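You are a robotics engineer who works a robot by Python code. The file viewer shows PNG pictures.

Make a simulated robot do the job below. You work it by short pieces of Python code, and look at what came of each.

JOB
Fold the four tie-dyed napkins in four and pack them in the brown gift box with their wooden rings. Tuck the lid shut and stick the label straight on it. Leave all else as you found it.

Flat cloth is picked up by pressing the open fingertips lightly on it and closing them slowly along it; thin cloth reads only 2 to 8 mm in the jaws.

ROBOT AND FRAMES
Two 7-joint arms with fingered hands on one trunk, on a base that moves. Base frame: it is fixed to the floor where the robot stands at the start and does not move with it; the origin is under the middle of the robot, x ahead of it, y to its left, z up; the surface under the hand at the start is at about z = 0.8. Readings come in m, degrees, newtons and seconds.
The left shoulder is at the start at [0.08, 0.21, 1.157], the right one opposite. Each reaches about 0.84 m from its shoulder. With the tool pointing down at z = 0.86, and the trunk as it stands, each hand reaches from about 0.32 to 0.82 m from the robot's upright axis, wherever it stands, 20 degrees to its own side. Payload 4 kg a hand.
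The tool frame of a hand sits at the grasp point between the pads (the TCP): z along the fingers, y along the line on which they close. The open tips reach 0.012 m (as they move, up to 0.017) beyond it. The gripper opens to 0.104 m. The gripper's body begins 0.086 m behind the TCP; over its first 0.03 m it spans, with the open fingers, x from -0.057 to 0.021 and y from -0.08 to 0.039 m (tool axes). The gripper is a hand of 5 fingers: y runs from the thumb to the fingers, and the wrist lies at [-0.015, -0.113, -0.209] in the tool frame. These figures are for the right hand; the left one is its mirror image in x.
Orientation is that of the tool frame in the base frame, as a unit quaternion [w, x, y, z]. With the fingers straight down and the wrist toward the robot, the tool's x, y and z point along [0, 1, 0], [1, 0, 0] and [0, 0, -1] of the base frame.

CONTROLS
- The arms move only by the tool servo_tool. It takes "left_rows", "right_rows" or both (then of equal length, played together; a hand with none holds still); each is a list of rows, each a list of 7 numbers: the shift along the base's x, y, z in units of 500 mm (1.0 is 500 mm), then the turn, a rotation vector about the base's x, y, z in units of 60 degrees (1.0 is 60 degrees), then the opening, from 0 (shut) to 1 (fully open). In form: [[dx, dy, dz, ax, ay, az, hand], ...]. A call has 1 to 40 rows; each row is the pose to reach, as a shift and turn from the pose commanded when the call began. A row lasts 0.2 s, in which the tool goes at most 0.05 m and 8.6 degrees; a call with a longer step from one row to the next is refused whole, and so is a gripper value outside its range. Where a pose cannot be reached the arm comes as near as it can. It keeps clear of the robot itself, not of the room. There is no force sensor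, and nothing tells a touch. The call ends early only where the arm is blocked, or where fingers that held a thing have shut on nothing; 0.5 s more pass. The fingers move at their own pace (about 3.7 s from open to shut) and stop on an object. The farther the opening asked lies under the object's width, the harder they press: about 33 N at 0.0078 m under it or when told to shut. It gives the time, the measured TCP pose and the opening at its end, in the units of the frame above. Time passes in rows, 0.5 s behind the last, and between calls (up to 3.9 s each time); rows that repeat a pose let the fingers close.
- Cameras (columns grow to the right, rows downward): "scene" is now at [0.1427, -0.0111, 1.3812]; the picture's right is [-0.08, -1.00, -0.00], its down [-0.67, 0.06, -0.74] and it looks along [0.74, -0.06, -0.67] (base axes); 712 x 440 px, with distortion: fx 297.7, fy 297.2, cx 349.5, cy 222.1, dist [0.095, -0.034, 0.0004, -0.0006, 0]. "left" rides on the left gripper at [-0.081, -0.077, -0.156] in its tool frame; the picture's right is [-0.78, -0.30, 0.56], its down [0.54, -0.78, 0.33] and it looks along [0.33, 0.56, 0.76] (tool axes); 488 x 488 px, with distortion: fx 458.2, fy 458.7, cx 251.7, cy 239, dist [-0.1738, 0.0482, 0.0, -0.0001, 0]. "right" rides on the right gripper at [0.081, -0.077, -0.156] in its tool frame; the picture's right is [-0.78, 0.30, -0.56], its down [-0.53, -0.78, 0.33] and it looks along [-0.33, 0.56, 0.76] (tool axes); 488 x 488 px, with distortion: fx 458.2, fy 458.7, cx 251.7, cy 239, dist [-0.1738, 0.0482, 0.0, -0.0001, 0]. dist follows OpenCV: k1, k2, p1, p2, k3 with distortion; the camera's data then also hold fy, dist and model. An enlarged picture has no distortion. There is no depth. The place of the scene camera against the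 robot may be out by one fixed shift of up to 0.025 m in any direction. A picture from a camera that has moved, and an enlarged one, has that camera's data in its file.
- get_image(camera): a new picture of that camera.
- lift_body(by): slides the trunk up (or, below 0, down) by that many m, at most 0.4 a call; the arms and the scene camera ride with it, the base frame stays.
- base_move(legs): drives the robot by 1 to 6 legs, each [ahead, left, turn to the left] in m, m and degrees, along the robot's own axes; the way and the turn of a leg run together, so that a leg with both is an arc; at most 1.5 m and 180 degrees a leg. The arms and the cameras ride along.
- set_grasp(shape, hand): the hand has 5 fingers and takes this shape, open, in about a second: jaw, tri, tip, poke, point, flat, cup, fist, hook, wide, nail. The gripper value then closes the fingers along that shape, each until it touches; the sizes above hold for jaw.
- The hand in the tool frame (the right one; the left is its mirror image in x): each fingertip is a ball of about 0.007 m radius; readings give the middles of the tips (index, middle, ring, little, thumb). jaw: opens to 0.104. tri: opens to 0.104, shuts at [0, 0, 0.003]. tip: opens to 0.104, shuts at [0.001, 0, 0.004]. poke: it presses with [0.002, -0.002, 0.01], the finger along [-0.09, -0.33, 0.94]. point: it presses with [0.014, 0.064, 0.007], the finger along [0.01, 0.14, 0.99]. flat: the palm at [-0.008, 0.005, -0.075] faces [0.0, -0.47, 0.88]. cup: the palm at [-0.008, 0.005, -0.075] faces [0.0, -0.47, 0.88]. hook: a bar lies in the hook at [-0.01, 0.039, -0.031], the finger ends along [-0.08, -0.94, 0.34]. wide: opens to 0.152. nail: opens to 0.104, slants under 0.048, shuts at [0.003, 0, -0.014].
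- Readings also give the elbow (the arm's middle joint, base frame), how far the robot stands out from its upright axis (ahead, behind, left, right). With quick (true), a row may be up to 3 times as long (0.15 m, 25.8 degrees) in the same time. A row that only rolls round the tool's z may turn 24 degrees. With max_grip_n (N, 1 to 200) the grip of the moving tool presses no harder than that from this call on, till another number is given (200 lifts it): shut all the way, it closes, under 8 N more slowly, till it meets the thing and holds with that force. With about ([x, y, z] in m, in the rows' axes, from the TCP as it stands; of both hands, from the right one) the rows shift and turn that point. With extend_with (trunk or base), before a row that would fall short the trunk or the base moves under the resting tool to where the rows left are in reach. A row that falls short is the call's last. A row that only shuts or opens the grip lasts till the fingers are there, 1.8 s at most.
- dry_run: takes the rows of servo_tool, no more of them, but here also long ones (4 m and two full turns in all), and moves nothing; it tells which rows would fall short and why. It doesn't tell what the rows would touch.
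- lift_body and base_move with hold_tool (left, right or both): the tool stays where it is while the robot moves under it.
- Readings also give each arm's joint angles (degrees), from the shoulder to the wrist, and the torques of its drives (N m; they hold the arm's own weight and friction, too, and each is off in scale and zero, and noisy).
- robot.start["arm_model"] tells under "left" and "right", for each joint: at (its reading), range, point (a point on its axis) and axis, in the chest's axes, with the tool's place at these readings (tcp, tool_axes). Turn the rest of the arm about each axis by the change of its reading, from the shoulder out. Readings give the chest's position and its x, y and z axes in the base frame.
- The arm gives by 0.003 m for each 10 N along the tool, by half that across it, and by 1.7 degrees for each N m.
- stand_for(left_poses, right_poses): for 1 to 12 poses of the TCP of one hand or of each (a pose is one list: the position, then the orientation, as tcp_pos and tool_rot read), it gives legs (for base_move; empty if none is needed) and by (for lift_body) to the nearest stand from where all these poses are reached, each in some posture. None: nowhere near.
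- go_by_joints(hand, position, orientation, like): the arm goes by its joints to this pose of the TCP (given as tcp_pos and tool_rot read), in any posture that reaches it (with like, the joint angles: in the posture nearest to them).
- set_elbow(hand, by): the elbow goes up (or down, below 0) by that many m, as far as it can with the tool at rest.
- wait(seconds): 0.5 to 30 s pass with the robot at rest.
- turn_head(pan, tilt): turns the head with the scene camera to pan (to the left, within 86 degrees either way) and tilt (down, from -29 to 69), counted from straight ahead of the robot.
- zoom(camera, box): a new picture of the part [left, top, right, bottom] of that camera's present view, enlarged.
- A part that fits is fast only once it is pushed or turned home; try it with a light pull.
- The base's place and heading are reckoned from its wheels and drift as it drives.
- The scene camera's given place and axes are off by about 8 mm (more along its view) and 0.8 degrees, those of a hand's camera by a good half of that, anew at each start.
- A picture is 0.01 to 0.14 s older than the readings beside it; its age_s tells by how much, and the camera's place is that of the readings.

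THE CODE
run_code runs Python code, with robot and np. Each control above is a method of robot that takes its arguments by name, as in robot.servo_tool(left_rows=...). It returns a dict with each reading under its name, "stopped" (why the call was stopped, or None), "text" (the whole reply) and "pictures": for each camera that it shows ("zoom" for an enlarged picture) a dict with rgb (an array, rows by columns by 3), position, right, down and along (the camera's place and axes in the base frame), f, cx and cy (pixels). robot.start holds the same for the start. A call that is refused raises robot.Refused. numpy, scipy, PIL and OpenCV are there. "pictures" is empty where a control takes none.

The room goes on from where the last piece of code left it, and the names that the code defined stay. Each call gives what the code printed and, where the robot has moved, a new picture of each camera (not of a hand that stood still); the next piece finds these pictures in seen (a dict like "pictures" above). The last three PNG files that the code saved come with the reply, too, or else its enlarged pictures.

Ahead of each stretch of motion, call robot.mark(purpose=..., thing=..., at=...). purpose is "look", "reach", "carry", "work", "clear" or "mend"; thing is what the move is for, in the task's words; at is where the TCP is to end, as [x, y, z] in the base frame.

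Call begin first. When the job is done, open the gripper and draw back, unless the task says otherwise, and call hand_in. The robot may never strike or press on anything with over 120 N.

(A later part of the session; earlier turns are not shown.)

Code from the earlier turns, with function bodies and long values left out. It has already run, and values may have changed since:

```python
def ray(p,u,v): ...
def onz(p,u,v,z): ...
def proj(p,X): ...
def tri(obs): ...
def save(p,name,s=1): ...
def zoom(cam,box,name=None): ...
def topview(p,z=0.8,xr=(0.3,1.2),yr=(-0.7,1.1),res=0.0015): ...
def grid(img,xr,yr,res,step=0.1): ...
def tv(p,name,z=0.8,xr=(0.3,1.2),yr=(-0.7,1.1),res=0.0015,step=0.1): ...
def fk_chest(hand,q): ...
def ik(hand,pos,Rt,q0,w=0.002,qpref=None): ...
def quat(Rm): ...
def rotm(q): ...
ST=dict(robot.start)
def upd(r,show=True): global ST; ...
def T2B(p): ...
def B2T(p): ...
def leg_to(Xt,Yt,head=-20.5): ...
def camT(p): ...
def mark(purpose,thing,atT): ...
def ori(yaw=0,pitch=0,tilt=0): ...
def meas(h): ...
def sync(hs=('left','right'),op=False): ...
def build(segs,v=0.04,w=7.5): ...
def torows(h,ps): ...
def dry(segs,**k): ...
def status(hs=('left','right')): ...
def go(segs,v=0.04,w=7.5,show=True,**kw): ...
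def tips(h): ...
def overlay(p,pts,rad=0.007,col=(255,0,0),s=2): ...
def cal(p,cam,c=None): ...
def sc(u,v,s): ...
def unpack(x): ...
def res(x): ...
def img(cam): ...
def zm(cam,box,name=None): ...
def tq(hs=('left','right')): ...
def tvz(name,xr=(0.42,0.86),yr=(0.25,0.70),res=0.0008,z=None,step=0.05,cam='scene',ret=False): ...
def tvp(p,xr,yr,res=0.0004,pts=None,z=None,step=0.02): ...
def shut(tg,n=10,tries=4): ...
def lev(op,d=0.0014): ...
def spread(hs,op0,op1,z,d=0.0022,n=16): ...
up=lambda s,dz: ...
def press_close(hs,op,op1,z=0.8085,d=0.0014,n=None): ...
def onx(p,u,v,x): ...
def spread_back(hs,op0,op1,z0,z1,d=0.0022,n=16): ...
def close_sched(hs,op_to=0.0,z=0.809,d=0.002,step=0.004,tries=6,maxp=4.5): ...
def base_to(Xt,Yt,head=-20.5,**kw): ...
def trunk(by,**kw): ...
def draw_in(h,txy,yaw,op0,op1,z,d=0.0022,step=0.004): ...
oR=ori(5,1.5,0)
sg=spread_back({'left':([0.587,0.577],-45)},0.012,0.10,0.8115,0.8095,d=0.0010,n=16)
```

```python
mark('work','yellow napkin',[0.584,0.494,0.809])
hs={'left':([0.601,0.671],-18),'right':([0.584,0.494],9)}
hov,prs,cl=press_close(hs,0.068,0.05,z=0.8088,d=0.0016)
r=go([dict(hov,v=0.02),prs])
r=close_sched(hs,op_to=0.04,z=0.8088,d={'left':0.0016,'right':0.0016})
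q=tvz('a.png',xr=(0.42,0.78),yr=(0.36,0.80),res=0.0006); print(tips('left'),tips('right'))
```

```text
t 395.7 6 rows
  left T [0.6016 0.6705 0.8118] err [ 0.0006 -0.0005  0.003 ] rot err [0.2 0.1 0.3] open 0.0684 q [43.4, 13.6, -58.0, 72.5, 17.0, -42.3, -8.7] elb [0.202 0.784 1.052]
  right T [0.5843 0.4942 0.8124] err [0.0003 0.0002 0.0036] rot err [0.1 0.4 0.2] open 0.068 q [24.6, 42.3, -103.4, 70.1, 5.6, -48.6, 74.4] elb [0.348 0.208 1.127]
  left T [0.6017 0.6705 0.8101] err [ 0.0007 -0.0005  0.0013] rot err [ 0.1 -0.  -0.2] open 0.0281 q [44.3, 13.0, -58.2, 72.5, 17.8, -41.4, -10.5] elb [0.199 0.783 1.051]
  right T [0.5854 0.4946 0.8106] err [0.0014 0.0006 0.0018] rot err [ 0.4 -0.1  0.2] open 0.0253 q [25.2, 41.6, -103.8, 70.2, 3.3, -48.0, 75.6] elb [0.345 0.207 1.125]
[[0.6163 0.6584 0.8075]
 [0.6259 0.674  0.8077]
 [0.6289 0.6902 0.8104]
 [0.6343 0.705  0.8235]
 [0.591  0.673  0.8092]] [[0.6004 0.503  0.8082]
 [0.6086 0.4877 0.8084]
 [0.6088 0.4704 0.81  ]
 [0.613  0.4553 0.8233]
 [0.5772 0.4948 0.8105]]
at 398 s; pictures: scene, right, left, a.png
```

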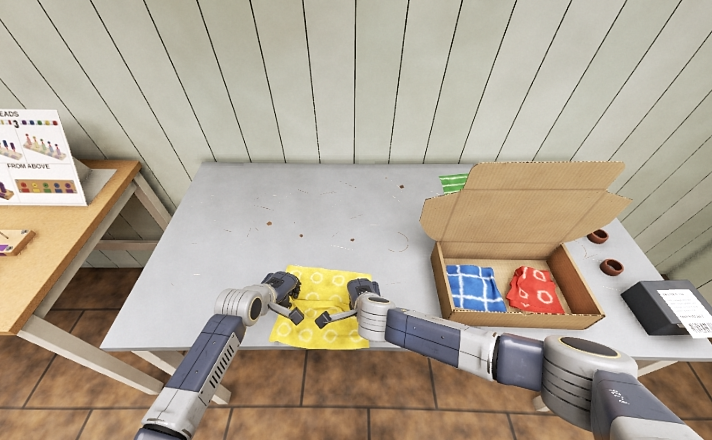

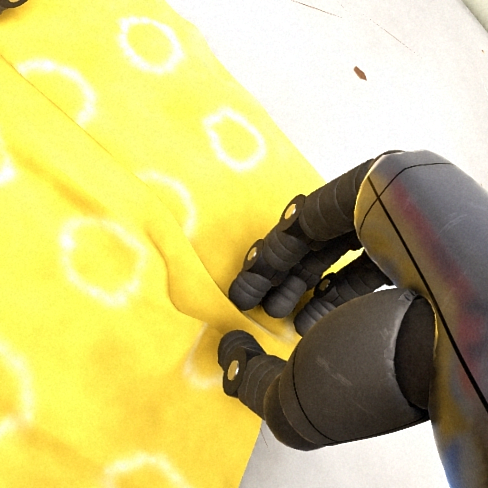

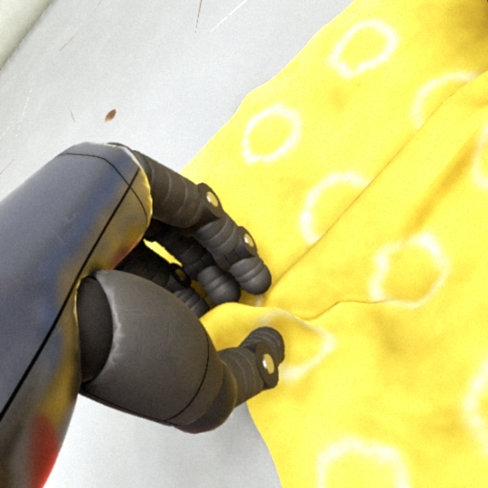

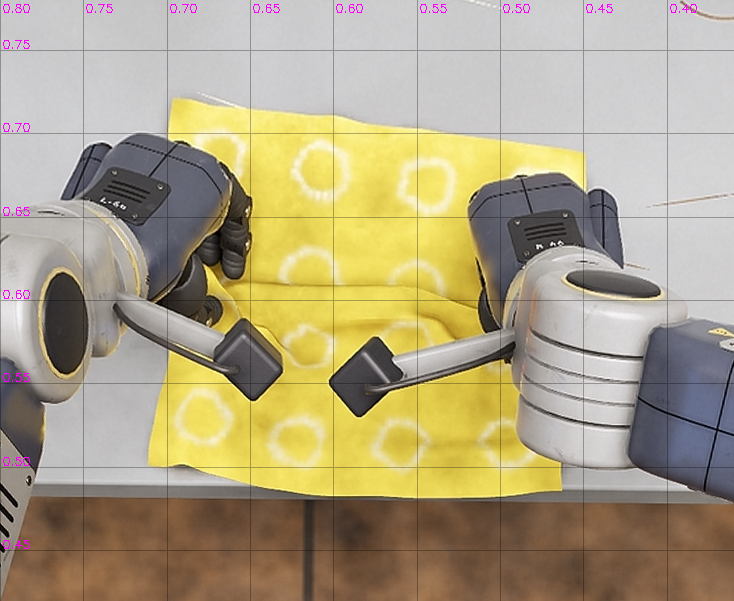

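```python
r=close_sched(hs,z=0.8092,d=0.0017)
print(tips('left'),tips('right'))
oL=ori(-14,0,0);oR=ori(14,0,0)
r=go([dict(left=([0.60,0.671,0.83],None,0),right=([0.584,0.494,0.83],None,0),n=2),
      dict(left=([0.57,0.671,0.92],oL,0),right=([0.565,0.492,0.92],oR,0),v=0.028),
      dict(left=([0.54,0.672,0.96],oL,0),right=([0.54,0.491,0.96],oR,0),v=0.02)])
zm('scene',[240,230,400,350],'b.png');
```

```text
left T [0.6009 0.6695 0.8104] err [-0.0001 -0.0015  0.0012] rot err [-0.  -0.1 -0.3] open 0.0078 q [46.9, 10.4, -58.1, 73.2, 19.0, -38.0, -14.9] elb [0.188 0.775 1.049]
  right T [0.5846 0.4939 0.8107] err [ 0.0006 -0.0001  0.0015] rot err [ 0.1 -0.3 -0. ] open 0.0046 q [26.9, 39.6, -104.6, 70.9, -3.3, -47.7, 78.8] elb [0.335 0.205 1.118]
[[0.6119 0.6594 0.8083]
 [0.6128 0.6772 0.8088]
 [0.6155 0.6928 0.8109]
 [0.6221 0.7079 0.8229]
 [0.6034 0.6669 0.8123]] [[0.5926 0.505  0.8083]
 [0.5959 0.4841 0.8082]
 [0.5946 0.4677 0.8097]
 [0.5974 0.4527 0.8243]
 [0.5893 0.4952 0.8146]]
t 402.8 9 rows
  left T [0.539  0.6699 0.9596] err [-0.001  -0.0021 -0.0004] rot err [0.1 0.1 0. ] open 0.0051 q [49.5, 2.6, -55.1, 109.0, 7.1, -73.8, -7.5] elb [0.159 0.744 1.046]
  right T [0.5393 0.4913 0.9599] err [-0.0007  0.0003 -0.0001] rot err [ 0.4 -0.1  0.2] open 0.0036 q [34.7, 53.6, -103.1, 102.7, 18.2, -69.5, 66.3] elb [0.359 0.156 1.172]
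at 403 s; pictures: scene, right, left, b.png
```

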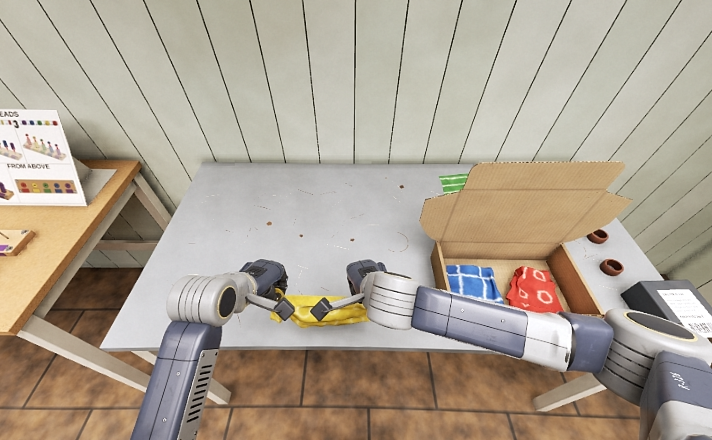

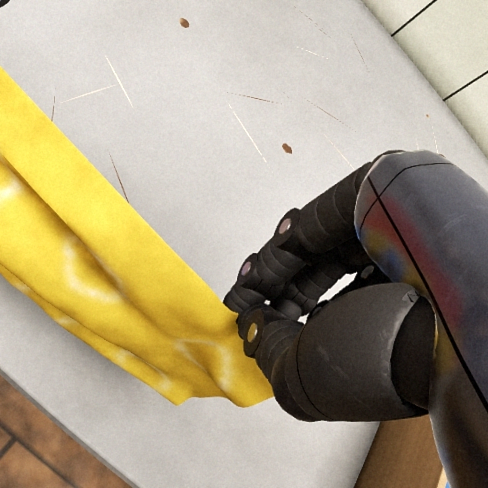

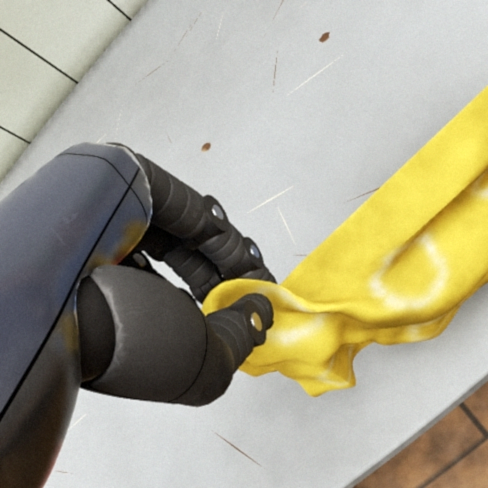

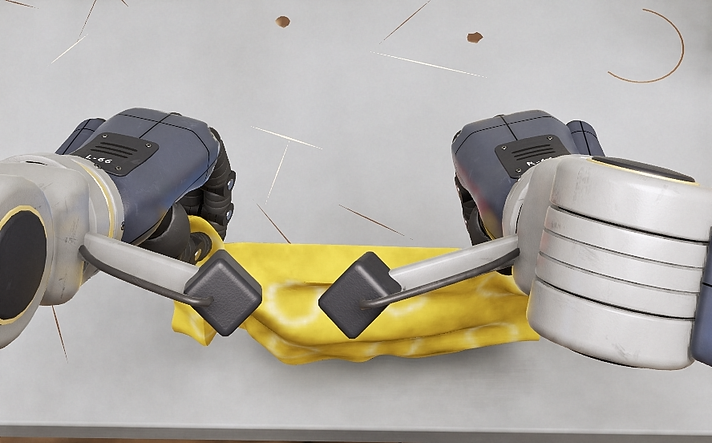

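```python
oL=ori(-14,-2,0);oR=ori(14,-2,0)
r=go([dict(left=([0.545,0.672,0.925],oL,0),right=([0.545,0.491,0.925],oR,0),v=0.015),
      dict(left=([0.62,0.672,0.865],oL,0),right=([0.62,0.491,0.865],oR,0),v=0.015),
      dict(left=([0.685,0.672,0.822],oL,0),right=([0.685,0.491,0.822],oR,0),v=0.015),
      dict(left=([0.705,0.672,0.815],oL,0),right=([0.705,0.491,0.815],oR,0),n=2)])
q=tvz('a.png',xr=(0.48,0.82),yr=(0.36,0.80),res=0.0006)
```

```text
t 407.6 18 rows
  left T [0.7049 0.6703 0.8142] err [-0.0001 -0.0017 -0.0008] rot err [ 0.   0.2 -0.3] open 0.0051 q [22.9, 35.0, -55.0, 48.6, 26.5, -33.9, 4.7] elb [0.313 0.81  1.094]
  right T [0.7054 0.4923 0.8147] err [ 0.0004  0.0013 -0.0003] rot err [ 0.1  0.1 -0.2] open 0.0036 q [7.8, 53.0, -95.9, 41.4, 29.8, -29.2, 56.2] elb [0.406 0.259 1.167]
at 408 s; pictures: scene, right, left, a.png
```

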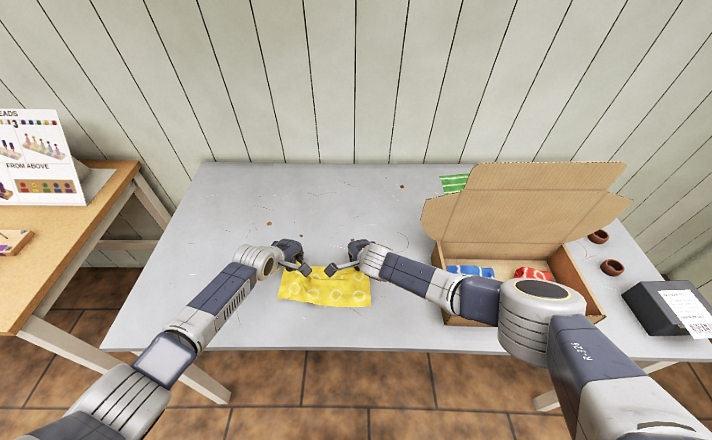

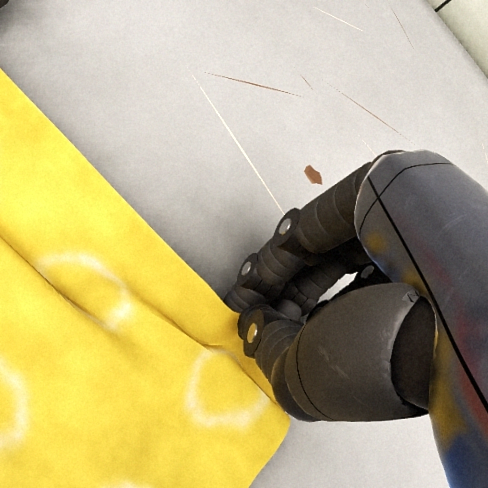

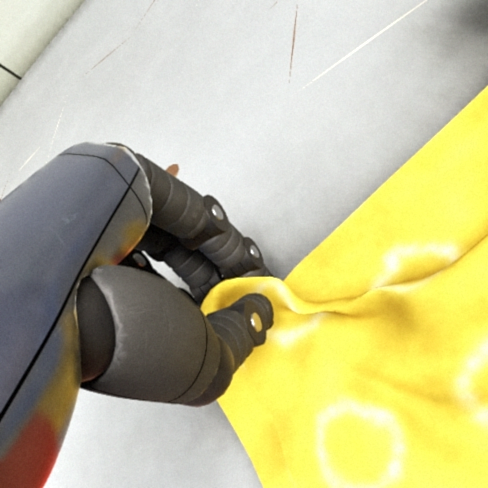

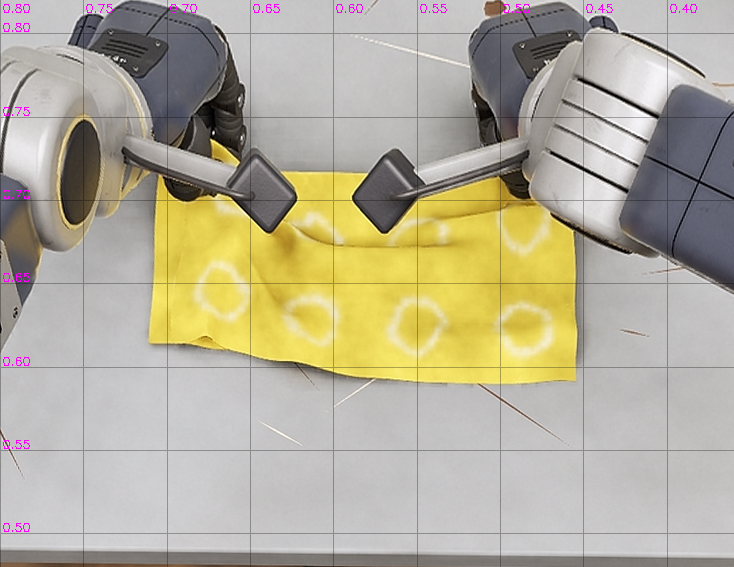

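```python
import inspect
status()
```

```text
left T [0.7049 0.6703 0.8142] err [-0.0001 -0.0017 -0.0008] rot err [ 0.   0.2 -0.3] open 0.0051 q [22.9, 35.0, -55.0, 48.6, 26.5, -33.9, 4.7] elb [0.313 0.81  1.094]
  right T [0.7054 0.4923 0.8147] err [ 0.0004  0.0013 -0.0003] rot err [ 0.1  0.1 -0.2] open 0.0036 q [7.8, 53.0, -95.9, 41.4, 29.8, -29.2, 56.2] elb [0.406 0.259 1.167]
<lambda> (s, dz)
at 408 s; pictures: none, as the robot has not moved
```

```python
mark('clear','yellow napkin',[0.70,0.58,0.90])
sg=spread_back({'left':([0.713,0.670],-14),'right':([0.713,0.493],14)},0.0,0.055,0.8132,0.812,d=0.003,n=11)
for s in sg[::5]: print({k:(np.round(v[0],4),round(v[2],4)) for k,v in s.items() if k in('left','right')})
r=go(sg)
status()
```

```text
{'left': (array([0.7038, 0.6723, 0.8131]), 0.005), 'right': (array([0.7038, 0.4907, 0.8131]), 0.005)}
{'left': (array([0.6917, 0.6753, 0.8125]), 0.03), 'right': (array([0.6917, 0.4877, 0.8125]), 0.03)}
{'left': (array([0.6796, 0.6783, 0.812 ]), 0.055), 'right': (array([0.6796, 0.4847, 0.812 ]), 0.055)}
t 410.2 11 rows
  left T [0.6799 0.678  0.8135] err [ 0.0004 -0.0004  0.0015] rot err [-0.1  0.1  0.1] open 0.0593 q [29.4, 30.0, -57.4, 55.7, 22.9, -35.2, 4.6] elb [0.284 0.815 1.081]
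  right T [0.6803 0.4859 0.8142] err [0.0008 0.0013 0.0022] rot err [0.1 0.1 0.2] open 0.0576 q [13.7, 51.0, -98.5, 49.7, 22.2, -31.9, 61.5] elb [0.393 0.236 1.16 ]
  left T [0.6799 0.678  0.8135] err [ 0.0004 -0.0004  0.0015] rot err [-0.1  0.1  0.1] open 0.0593 q [29.4, 30.0, -57.4, 55.7, 22.9, -35.2, 4.6] elb [0.284 0.815 1.081]
  right T [0.6803 0.4859 0.8142] err [0.0008 0.0013 0.0022] rot err [0.1 0.1 0.2] open 0.0576 q [13.7, 51.0, -98.5, 49.7, 22.2, -31.9, 61.5] elb [0.393 0.236 1.16 ]
at 410 s; pictures: scene, right, left
```

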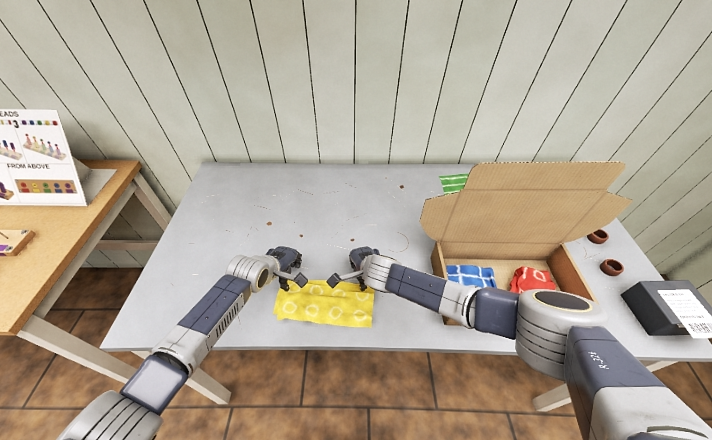

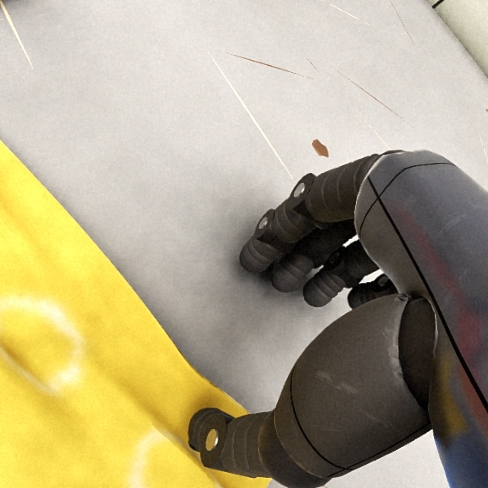

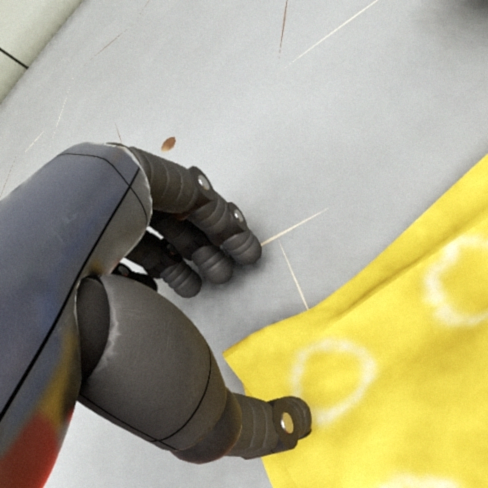

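```python
mark('reach','yellow napkin',[0.61,0.58,0.90])
sg=[dict(left=([0.68,0.68,0.86],ori(-14,-2,0),0.062),right=([0.68,0.486,0.86],ori(14,-2,0),0.062),n=2),
    dict(left=([0.56,0.86,0.98],ori(-10,0,0),0.07),right=([0.62,0.56,0.93],ori(90,0,0),0.07))]
d=dry(sg); print(d['text'][:300])
if 'every row' in d['text']:
    r=go(sg)
    tvz('/tmp/t.png',xr=(0.46,0.80),yr=(0.40,0.78),res=0.0006,step=0.02)
```

```text
13 rows: every row is in reach
left fingertips at the last pose, as now bent (base frame): [[0.853, 0.586, 0.976], [0.861, 0.601, 0.976], [0.87, 0.614, 0.98], [0.88, 0.627, 0.992], [0.792, 0.629, 0.977]]
right fingertips at the last pose, as now bent (base frame): [[0.783, 0.341, 0.925], [0.8, 0.336, 0.925], [0.816, 0.33, 0.928], [0.83, 0.327, 0.941], [0.764, 0.271, 0.926]]
every row is in reach
left fingertips at the last pose, as now bent (base frame): [[0.853, 0.586, 0.976], [0.861, 0.601, 0.976], [0.87, 0.614, 0.98], [0.88, 0.627, 0.992], [0.792, 0.629, 0.977]]
right fingertips at the last pose, as now bent (base frame): [[0.783, 0.341, 0.925], [0.8, 0.336, 0.925],
t 413.4 13 rows
  left T [0.5606 0.8601 0.9795] err [ 0.0006  0.0001 -0.0005] rot err [-0.1 -0.2  0.1] open 0.0707 q [72.8, 21.2, -52.7, 99.2, 33.5, -77.3, -24.0] elb [0.183 0.829 1.062]
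  right T [0.6202 0.5599 0.9289] err [ 0.0002 -0.0001 -0.0011] rot err [ 0.2 -0.2  0.2] open 0.069 q [11.8, 65.9, -93.9, 51.2, 107.7, -50.6, -64.7] elb [0.435 0.235 1.225]
at 413 s; pictures: scene, right, left, t.png
```

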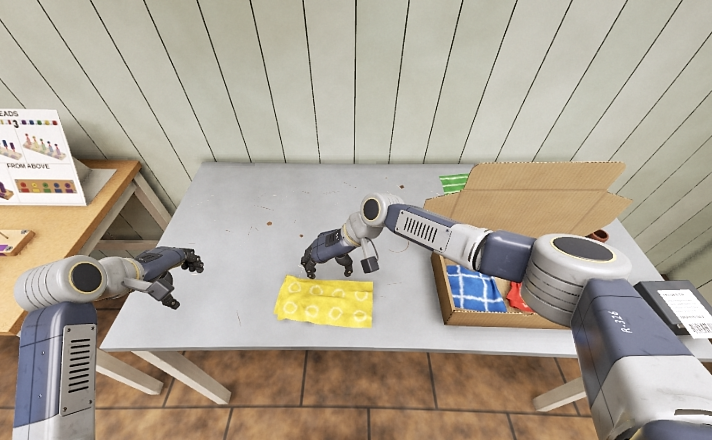

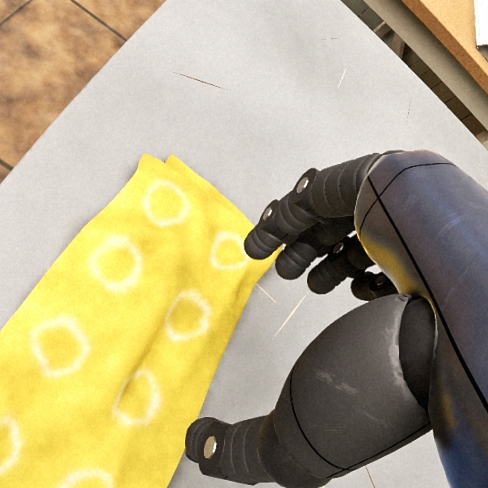

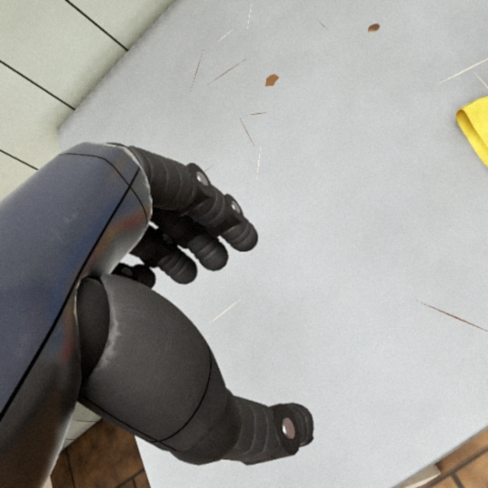

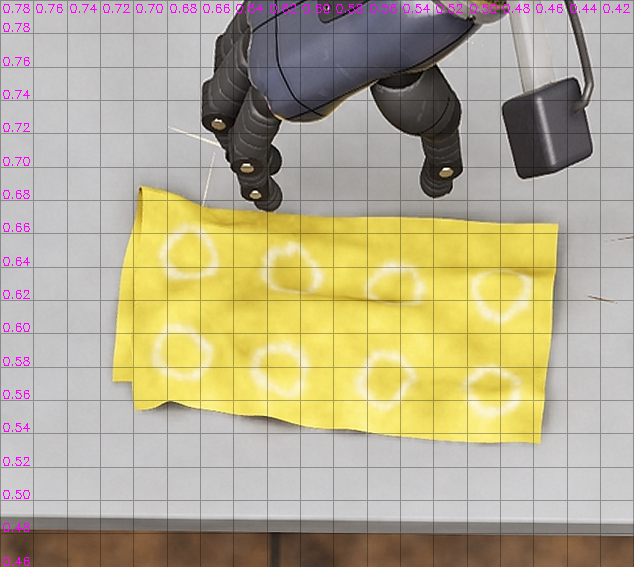

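```python
hs={'right':([0.604,0.578],86)}
hov,prs,cl=press_close(hs,0.07,0.04,z=0.809,d=0.0018)
print(hov,prs)
mark('reach','yellow napkin',[0.604,0.578,0.809])
d=dry([hov,prs]); print(d['text'][:40])
if 'every row' in d['text']:
    r=go([hov,prs])
    mark('work','yellow napkin',[0.604,0.578,0.809])
    close_sched(hs,op_to=0.036,z=0.809,d=0.0018)
    tvz('/tmp/t.png',xr=(0.46,0.80),yr=(0.40,0.78),res=0.0006,step=0.02)
    print(tips('right'))
```

```text
{'right': ([0.604, 0.578, 0.8250000000000001], array([[-0.9976,  0.0697,  0.0015],
       [ 0.0698,  0.9973,  0.0214],
       [-0.    ,  0.0214, -0.9998]]), 0.07)} {'right': ([0.604, 0.578, 0.809], array([[-0.9976,  0.0697,  0.0015],
       [ 0.0698,  0.9973,  0.0214],
       [-0.    ,  0.0214, -0.9998]]), 0.07), 'n': 4}
7 rows: every row is in reach
right fingertips at the last pose, as now bent (base frame): [[0.78, 0.369, 0.805], [0.797, 0.363, 0.805], [0.811, 0.356, 0.808], [0.825, 0.351, 0.821], [0.751, 0.291, 0.805]]
every row is in reach
right fingertips a
t 415.3 7 rows
  right T [0.6049 0.5797 0.8124] err [0.0009 0.0017 0.0034] rot err [-0.5  0.1 -0.3] open 0.0692 q [0.2, 53.1, -88.6, 31.0, 111.8, -41.9, -78.2] elb [0.409 0.291 1.165]
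  right T [0.6056 0.5814 0.8136] err [0.0016 0.0034 0.0044] rot err [-0.3  0.  -0.1] open 0.0391 q [0.3, 52.8, -87.7, 30.8, 112.5, -42.2, -79.7] elb [0.409 0.289 1.164]
[[0.602  0.6069 0.8106]
 [0.6188 0.6059 0.8102]
 [0.6353 0.6054 0.8132]
 [0.6502 0.605  0.8267]
 [0.6034 0.5534 0.8098]]
at 419 s; pictures: scene, right, t.png
```

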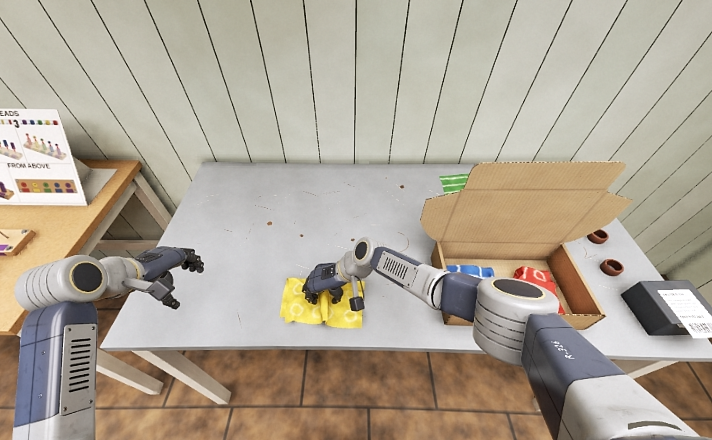

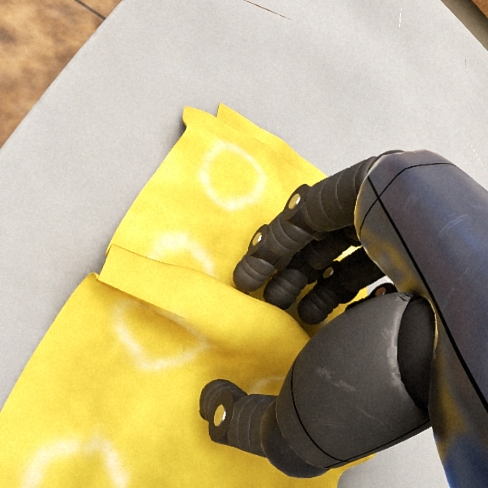

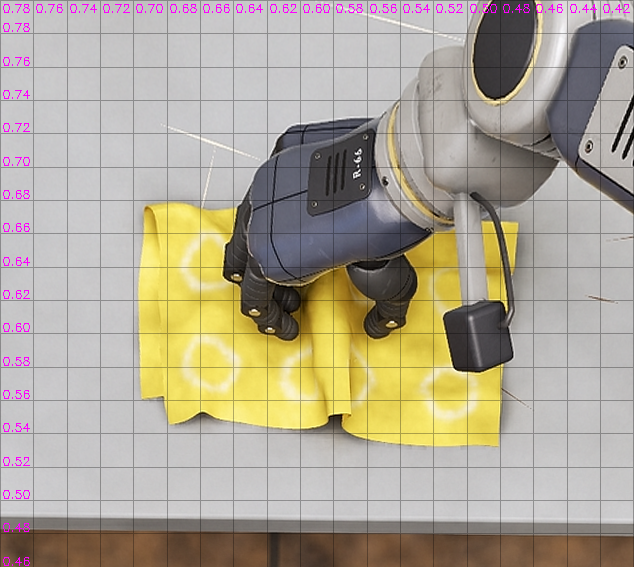

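```python
close_sched(hs,op_to=0.0,z=0.809,d=0.0018)
mark('carry','yellow napkin',[0.604,0.578,0.86])
r=go([dict(right=([0.604,0.578,0.86],ori(86,0,0),0.0),n=3)])
zm('scene',[250,220,400,340],'/tmp/z.png')
```

```text
right T [0.6058 0.5795 0.8116] err [0.0018 0.0015 0.0026] rot err [ 0.3 -0.  -0.1] open 0.0059 q [1.5, 51.1, -84.7, 30.2, 114.4, -42.8, -85.1] elb [0.402 0.285 1.156]
t 422.8 3 rows
  right T [0.6044 0.5779 0.8586] err [ 0.0004 -0.0001 -0.0014] rot err [-0.   0.1 -0.1] open 0.0017 q [6.8, 58.4, -94.9, 44.2, 107.1, -42.0, -65.8] elb [0.423 0.26  1.191]
at 423 s; pictures: scene, right, z.png
```

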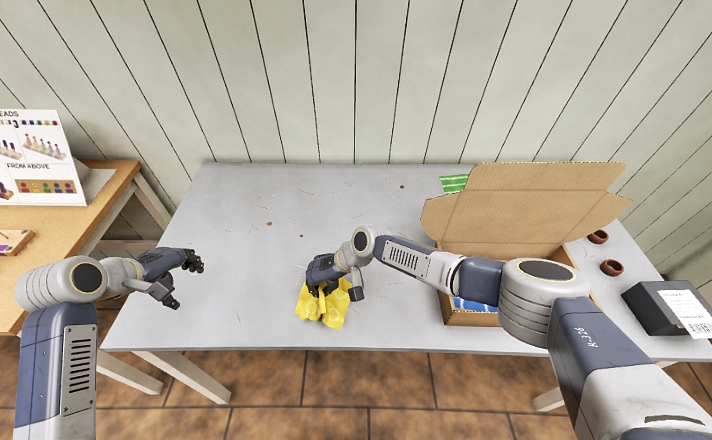

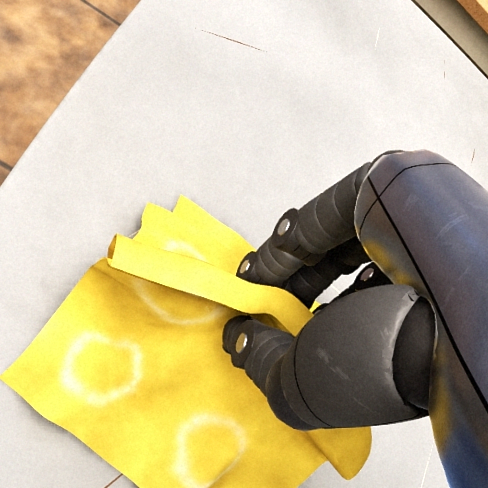

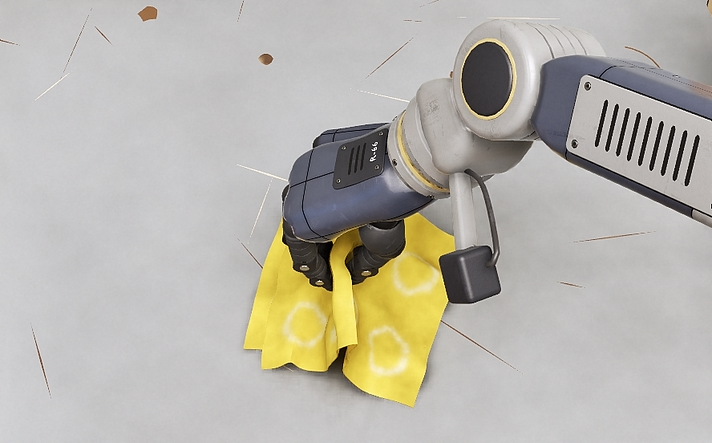

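```python
zm('scene',[290,275,362,335],'/tmp/z.png')
zm('right',[0,170,260,430],'/tmp/z2.png')
```

```text
at 423 s; pictures: z.png, z2.png
```

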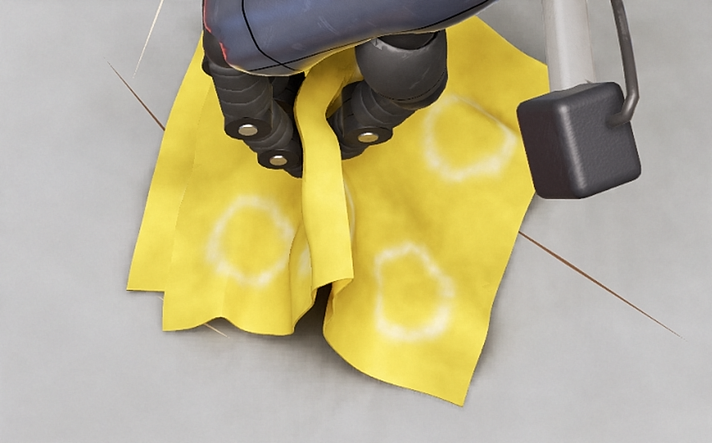

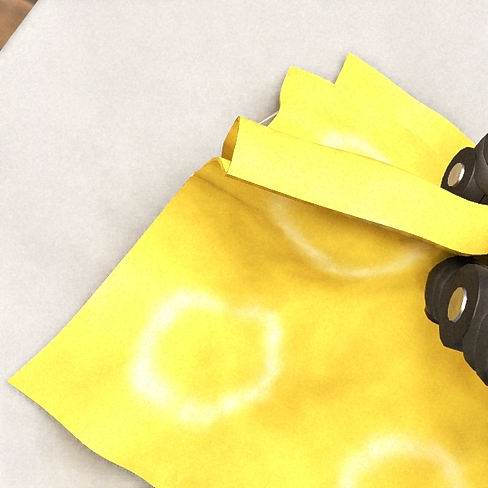

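```python
mark('carry','yellow napkin',[0.60,0.56,1.03])
r=go([dict(right=([0.604,0.578,0.96],ori(88,0,0),0.0),v=0.03),dict(right=([0.61,0.55,1.04],ori(90,0,0),0.0),v=0.03)])
zm('scene',[260,170,420,330],'/tmp/z.png')
```

```text
t 424.9 7 rows
  right T [0.6099 0.5496 1.0391] err [-0.0001 -0.0004 -0.0009] rot err [-0.2 -0.2 -0.1] open 0.0015 q [18.8, 78.1, -93.1, 67.1, 108.0, -56.2, -50.9] elb [0.442 0.197 1.285]
at 425 s; pictures: scene, right, z.png
```

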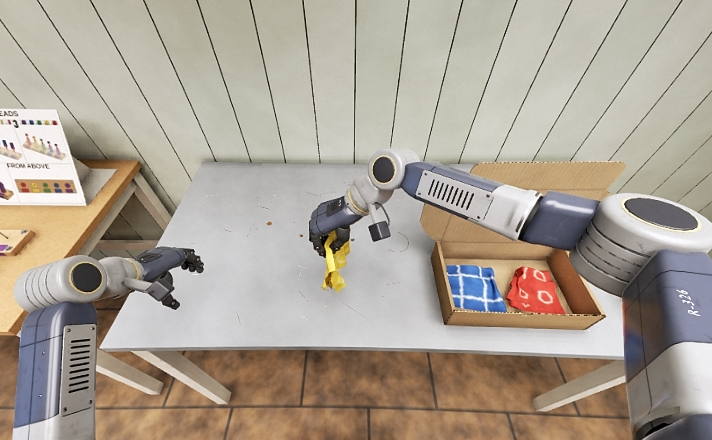

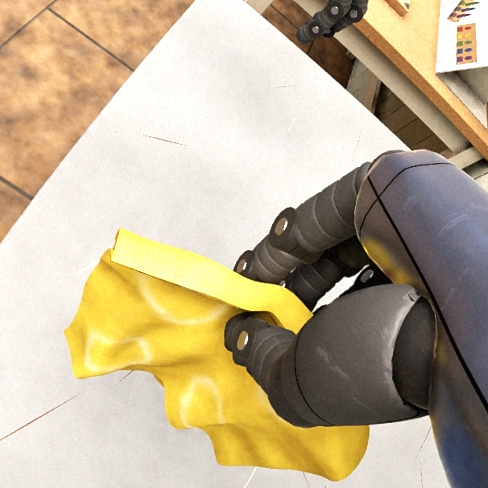

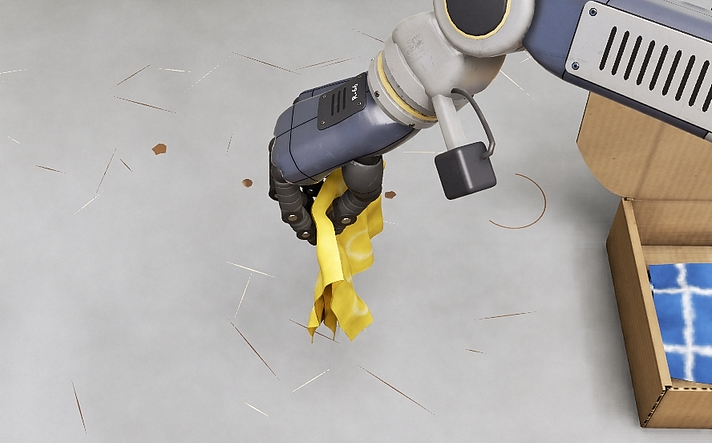

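```python
zm('scene',[425,230,615,340],'/tmp/z.png')
tvz('/tmp/t.png',xr=(0.50,0.80),yr=(-0.12,0.32),res=0.0006,z=0.808,step=0.02)
```

```text
at 426 s; pictures: z.png, t.png
```

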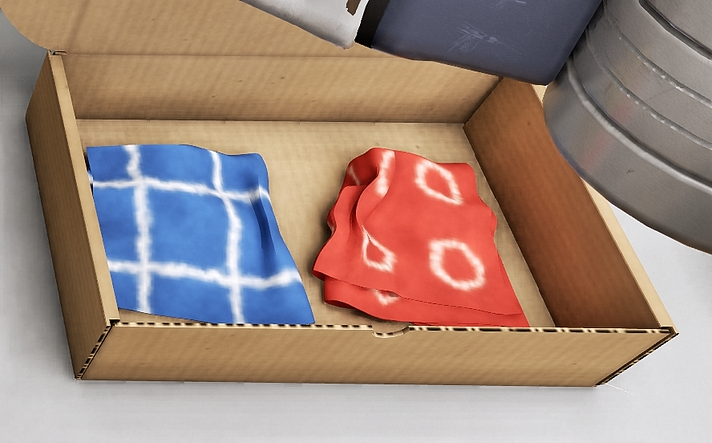

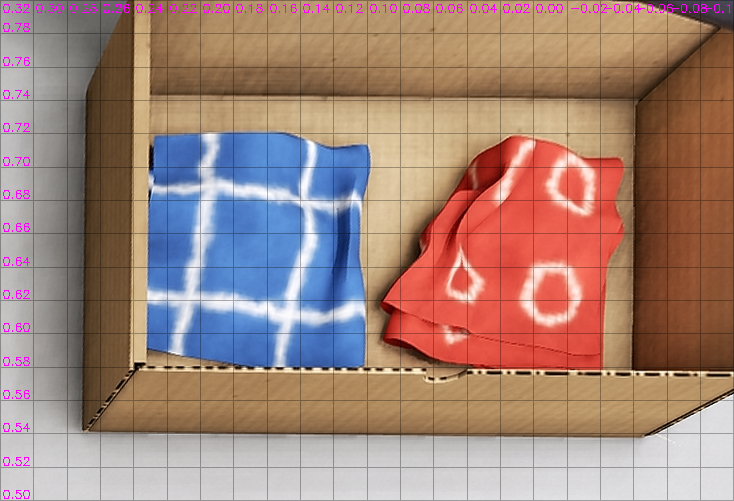

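```python
R90=ori(90,0,0)
sg=[dict(right=([0.625,0.30,1.05],R90,0.0)),dict(right=([0.633,0.20,1.04],R90,0.0)),dict(right=([0.633,0.20,0.932],R90,0.0)),
    dict(right=([0.633,0.19,0.912],R90,0.0)),dict(right=([0.633,0.14,0.864],R90,0.0)),dict(right=([0.633,0.097,0.832],R90,0.0))]
d=dry(sg); print(d['text'][:600])
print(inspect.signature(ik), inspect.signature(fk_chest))
print({k:ST[k] for k in ST if k not in ('pictures','text')})
```

```text
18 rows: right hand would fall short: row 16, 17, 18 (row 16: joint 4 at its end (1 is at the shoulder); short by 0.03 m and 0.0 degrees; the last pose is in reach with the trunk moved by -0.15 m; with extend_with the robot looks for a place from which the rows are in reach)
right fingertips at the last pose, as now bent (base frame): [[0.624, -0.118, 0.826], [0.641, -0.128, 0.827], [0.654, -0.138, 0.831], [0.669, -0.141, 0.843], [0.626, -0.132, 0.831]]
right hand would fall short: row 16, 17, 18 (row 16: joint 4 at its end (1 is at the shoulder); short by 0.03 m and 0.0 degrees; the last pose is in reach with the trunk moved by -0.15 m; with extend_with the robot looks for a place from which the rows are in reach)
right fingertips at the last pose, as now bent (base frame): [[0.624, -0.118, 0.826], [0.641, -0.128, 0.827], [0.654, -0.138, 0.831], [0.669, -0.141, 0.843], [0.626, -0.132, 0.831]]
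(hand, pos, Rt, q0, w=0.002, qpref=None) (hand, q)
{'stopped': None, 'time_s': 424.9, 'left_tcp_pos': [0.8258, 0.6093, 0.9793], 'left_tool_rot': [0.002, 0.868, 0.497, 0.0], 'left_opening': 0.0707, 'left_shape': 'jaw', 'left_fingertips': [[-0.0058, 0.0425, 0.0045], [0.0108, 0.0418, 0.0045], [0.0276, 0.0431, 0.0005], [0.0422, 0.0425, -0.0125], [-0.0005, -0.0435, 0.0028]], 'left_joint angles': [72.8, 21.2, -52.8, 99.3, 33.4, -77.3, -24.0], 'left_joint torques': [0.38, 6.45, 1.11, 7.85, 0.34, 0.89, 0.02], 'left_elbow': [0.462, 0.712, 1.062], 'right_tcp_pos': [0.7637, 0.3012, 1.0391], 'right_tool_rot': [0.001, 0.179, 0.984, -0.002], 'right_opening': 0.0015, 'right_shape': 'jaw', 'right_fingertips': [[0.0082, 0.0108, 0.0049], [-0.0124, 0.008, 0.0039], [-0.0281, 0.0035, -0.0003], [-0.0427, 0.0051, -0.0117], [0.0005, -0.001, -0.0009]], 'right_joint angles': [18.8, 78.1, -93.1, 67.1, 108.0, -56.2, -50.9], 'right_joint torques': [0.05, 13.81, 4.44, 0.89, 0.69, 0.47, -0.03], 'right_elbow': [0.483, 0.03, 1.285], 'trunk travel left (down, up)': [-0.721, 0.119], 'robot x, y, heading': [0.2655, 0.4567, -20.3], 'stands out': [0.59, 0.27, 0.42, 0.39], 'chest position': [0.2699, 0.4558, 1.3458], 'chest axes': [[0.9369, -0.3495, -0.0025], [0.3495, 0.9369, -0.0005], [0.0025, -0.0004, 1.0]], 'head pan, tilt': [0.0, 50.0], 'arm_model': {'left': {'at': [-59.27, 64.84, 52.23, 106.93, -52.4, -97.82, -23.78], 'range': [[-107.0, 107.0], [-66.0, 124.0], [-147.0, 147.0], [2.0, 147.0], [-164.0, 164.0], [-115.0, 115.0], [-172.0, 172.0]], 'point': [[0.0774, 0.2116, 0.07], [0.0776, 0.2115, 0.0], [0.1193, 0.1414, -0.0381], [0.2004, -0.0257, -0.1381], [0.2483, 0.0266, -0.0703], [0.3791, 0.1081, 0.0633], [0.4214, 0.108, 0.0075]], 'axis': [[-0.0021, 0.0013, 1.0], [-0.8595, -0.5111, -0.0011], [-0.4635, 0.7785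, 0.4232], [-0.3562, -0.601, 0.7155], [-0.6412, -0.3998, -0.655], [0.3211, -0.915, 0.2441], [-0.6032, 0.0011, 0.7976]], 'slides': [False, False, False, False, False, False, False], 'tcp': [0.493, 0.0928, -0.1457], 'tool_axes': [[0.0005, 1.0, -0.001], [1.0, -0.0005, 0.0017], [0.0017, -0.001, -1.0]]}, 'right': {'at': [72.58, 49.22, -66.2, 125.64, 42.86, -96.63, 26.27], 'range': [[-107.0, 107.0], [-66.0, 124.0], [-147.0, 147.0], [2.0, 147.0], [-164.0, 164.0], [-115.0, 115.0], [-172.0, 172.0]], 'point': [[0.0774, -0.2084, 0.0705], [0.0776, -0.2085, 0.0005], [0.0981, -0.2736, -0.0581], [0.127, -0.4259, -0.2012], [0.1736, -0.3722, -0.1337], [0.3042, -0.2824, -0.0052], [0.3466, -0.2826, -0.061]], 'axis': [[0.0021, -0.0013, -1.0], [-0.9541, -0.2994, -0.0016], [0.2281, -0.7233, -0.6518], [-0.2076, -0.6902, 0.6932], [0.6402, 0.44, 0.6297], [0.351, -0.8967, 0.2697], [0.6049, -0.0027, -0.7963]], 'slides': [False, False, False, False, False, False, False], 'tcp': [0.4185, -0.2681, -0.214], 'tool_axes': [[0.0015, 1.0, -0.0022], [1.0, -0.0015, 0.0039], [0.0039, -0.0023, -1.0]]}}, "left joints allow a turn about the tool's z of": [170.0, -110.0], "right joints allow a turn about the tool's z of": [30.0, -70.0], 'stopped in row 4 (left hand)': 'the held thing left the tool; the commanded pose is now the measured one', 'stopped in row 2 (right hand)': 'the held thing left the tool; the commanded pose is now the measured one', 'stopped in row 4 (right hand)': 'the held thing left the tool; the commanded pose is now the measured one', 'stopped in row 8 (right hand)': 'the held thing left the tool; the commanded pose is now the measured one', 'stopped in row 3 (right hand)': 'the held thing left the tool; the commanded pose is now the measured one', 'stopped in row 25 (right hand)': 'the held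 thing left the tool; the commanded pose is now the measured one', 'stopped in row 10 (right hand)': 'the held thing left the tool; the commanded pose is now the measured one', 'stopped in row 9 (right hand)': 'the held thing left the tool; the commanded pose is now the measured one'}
at 426 s; pictures: scene
```

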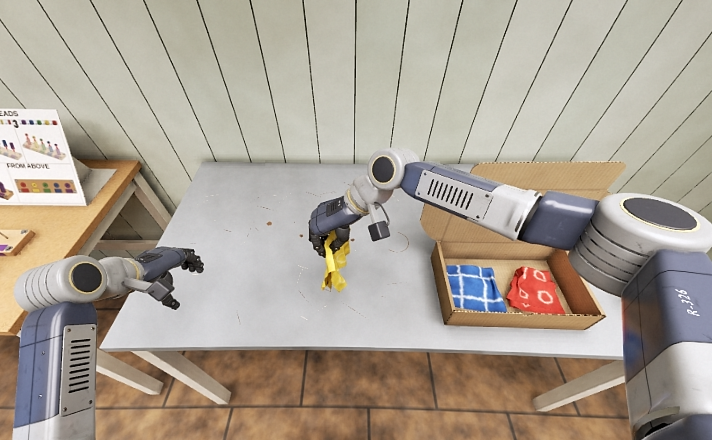

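```python
mark('carry','yellow napkin',[0.638,0.20,1.04])
base_to(0.118,0.175)
status()
zm('scene',[250,170,470,340],'/tmp/z.png')
```

```text
base [0.1201 0.1827] -20.3 None
  left T [0.5902 0.5205 0.9794] err [0. 0. 0.] rot err [0. 0. 0.] open 0.0707 q [72.8, 21.2, -52.8, 99.3, 33.4, -77.3, -24.0] elb [0.213 0.491 1.062]
  right T [0.6398 0.2108 1.039 ] err [0. 0. 0.] rot err [0. 0. 0.] open 0.0015 q [18.7, 78.1, -93.0, 66.9, 108.0, -56.2, -51.0] elb [ 0.471 -0.14   1.285]
at 429 s; pictures: scene, right, left, z.png
```

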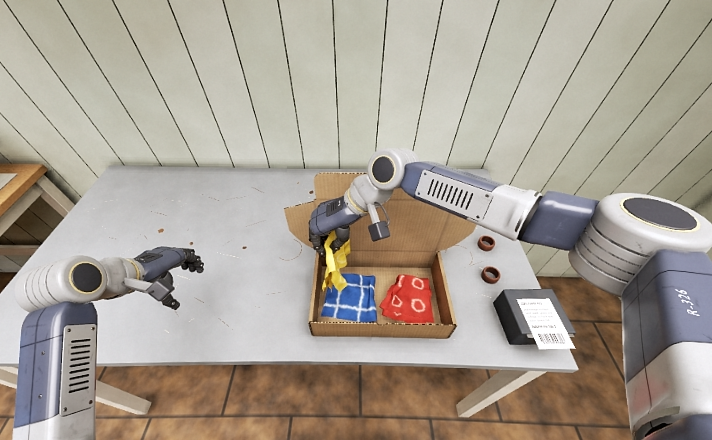

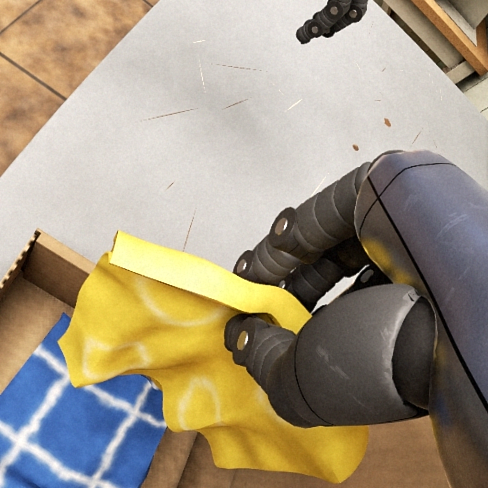

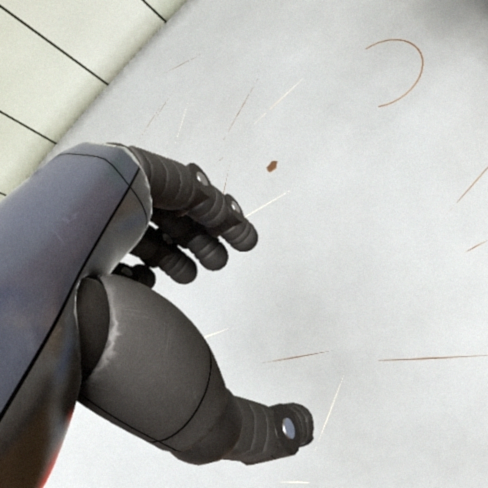

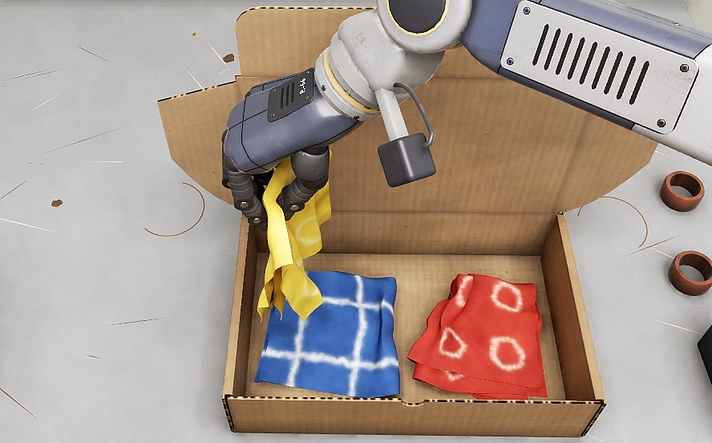

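```python
ps=zm('scene',[300,215,380,300],'/tmp/z.png')
pr=img('right'); save(pr,'/tmp/r.png') if False else None
tvz('/tmp/t.png',xr=(0.50,0.80),yr=(-0.12,0.32),res=0.0006,z=0.808,step=0.02)
print(ps['rgb'].shape)
```

```text
(443, 712, 3)
at 429 s; pictures: z.png, t.png
```

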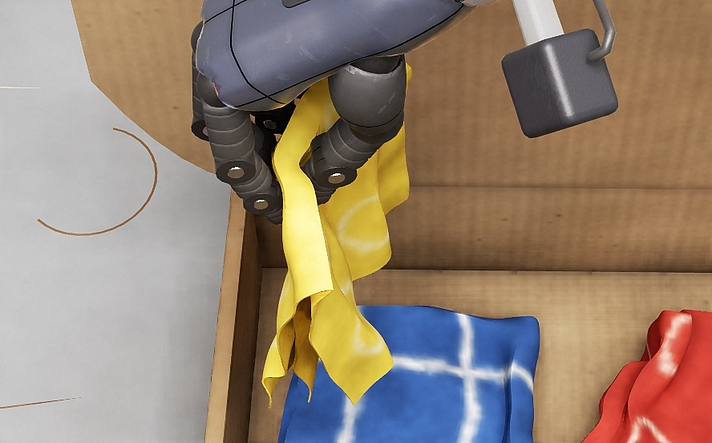

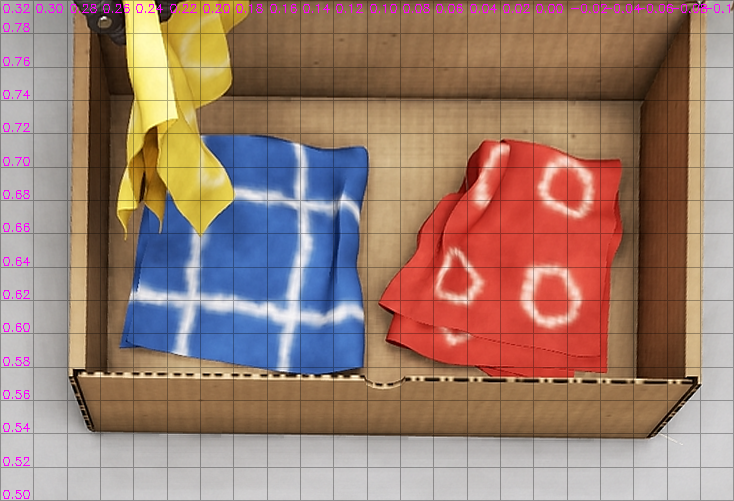

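```python
for a,b in [((355,407),(59,342)),((393,366),(72,386)),((333,290),(111,262)),((385,265),(217,465)),((409,197),(345,481))]:
    print(tri([(ps,)+a,(pr,)+b]))
```

```text
(array([0.5898, 0.1947, 0.9393]), [0.0001, 0.0001])
(array([0.6056, 0.1773, 0.9465]), [0.0007, 0.0007])
(array([0.5787, 0.1997, 1.0556]), [0.0, 0.0])
(array([0.8165, 0.1919, 0.7153]), [0.013, 0.013])
(array([0.5473, 0.1561, 1.1864]), [0.0201, 0.0201])
at 429 s; pictures: none, as the robot has not moved
```

```python
mark('carry','yellow napkin',[0.641,0.11,0.83])
sg=[dict(right=([0.641,0.219,0.93],R90,0.0)),
    dict(right=([0.641,0.20,0.908],R90,0.0),n=2),dict(right=([0.641,0.155,0.868],R90,0.0),n=3),dict(right=([0.641,0.11,0.832],R90,0.0),n=3)]
d=dry(sg); print(d['text'][:40])
if 'every row' in d['text']:
    r=go(sg)
    zm('scene',[300,240,460,345],'/tmp/z.png')
    tvz('/tmp/t.png',xr=(0.50,0.80),yr=(-0.12,0.32),res=0.0006,z=0.81,step=0.02)
```

```text
11 rows: every row is in reach
right fingertips at the last pose, as now bent (base frame): [[0.635, -0.108, 0.827], [0.653, -0.118, 0.828], [0.666, -0.128, 0.833], [0.681, -0.131, 0.845], [0.638, -0.122, 0.832]]
every row is in reach
right fingertips a
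t 432.2 11 rows
  right T [0.6411 0.1108 0.8321] err [0.0001 0.0008 0.0001] rot err [-0.2 -0.2 -0.2] open 0.0015 q [22.1, 54.7, -92.9, 41.7, 108.9, -52.6, -87.2] elb [ 0.419 -0.138  1.174]
at 432 s; pictures: scene, right, z.png, t.png
```

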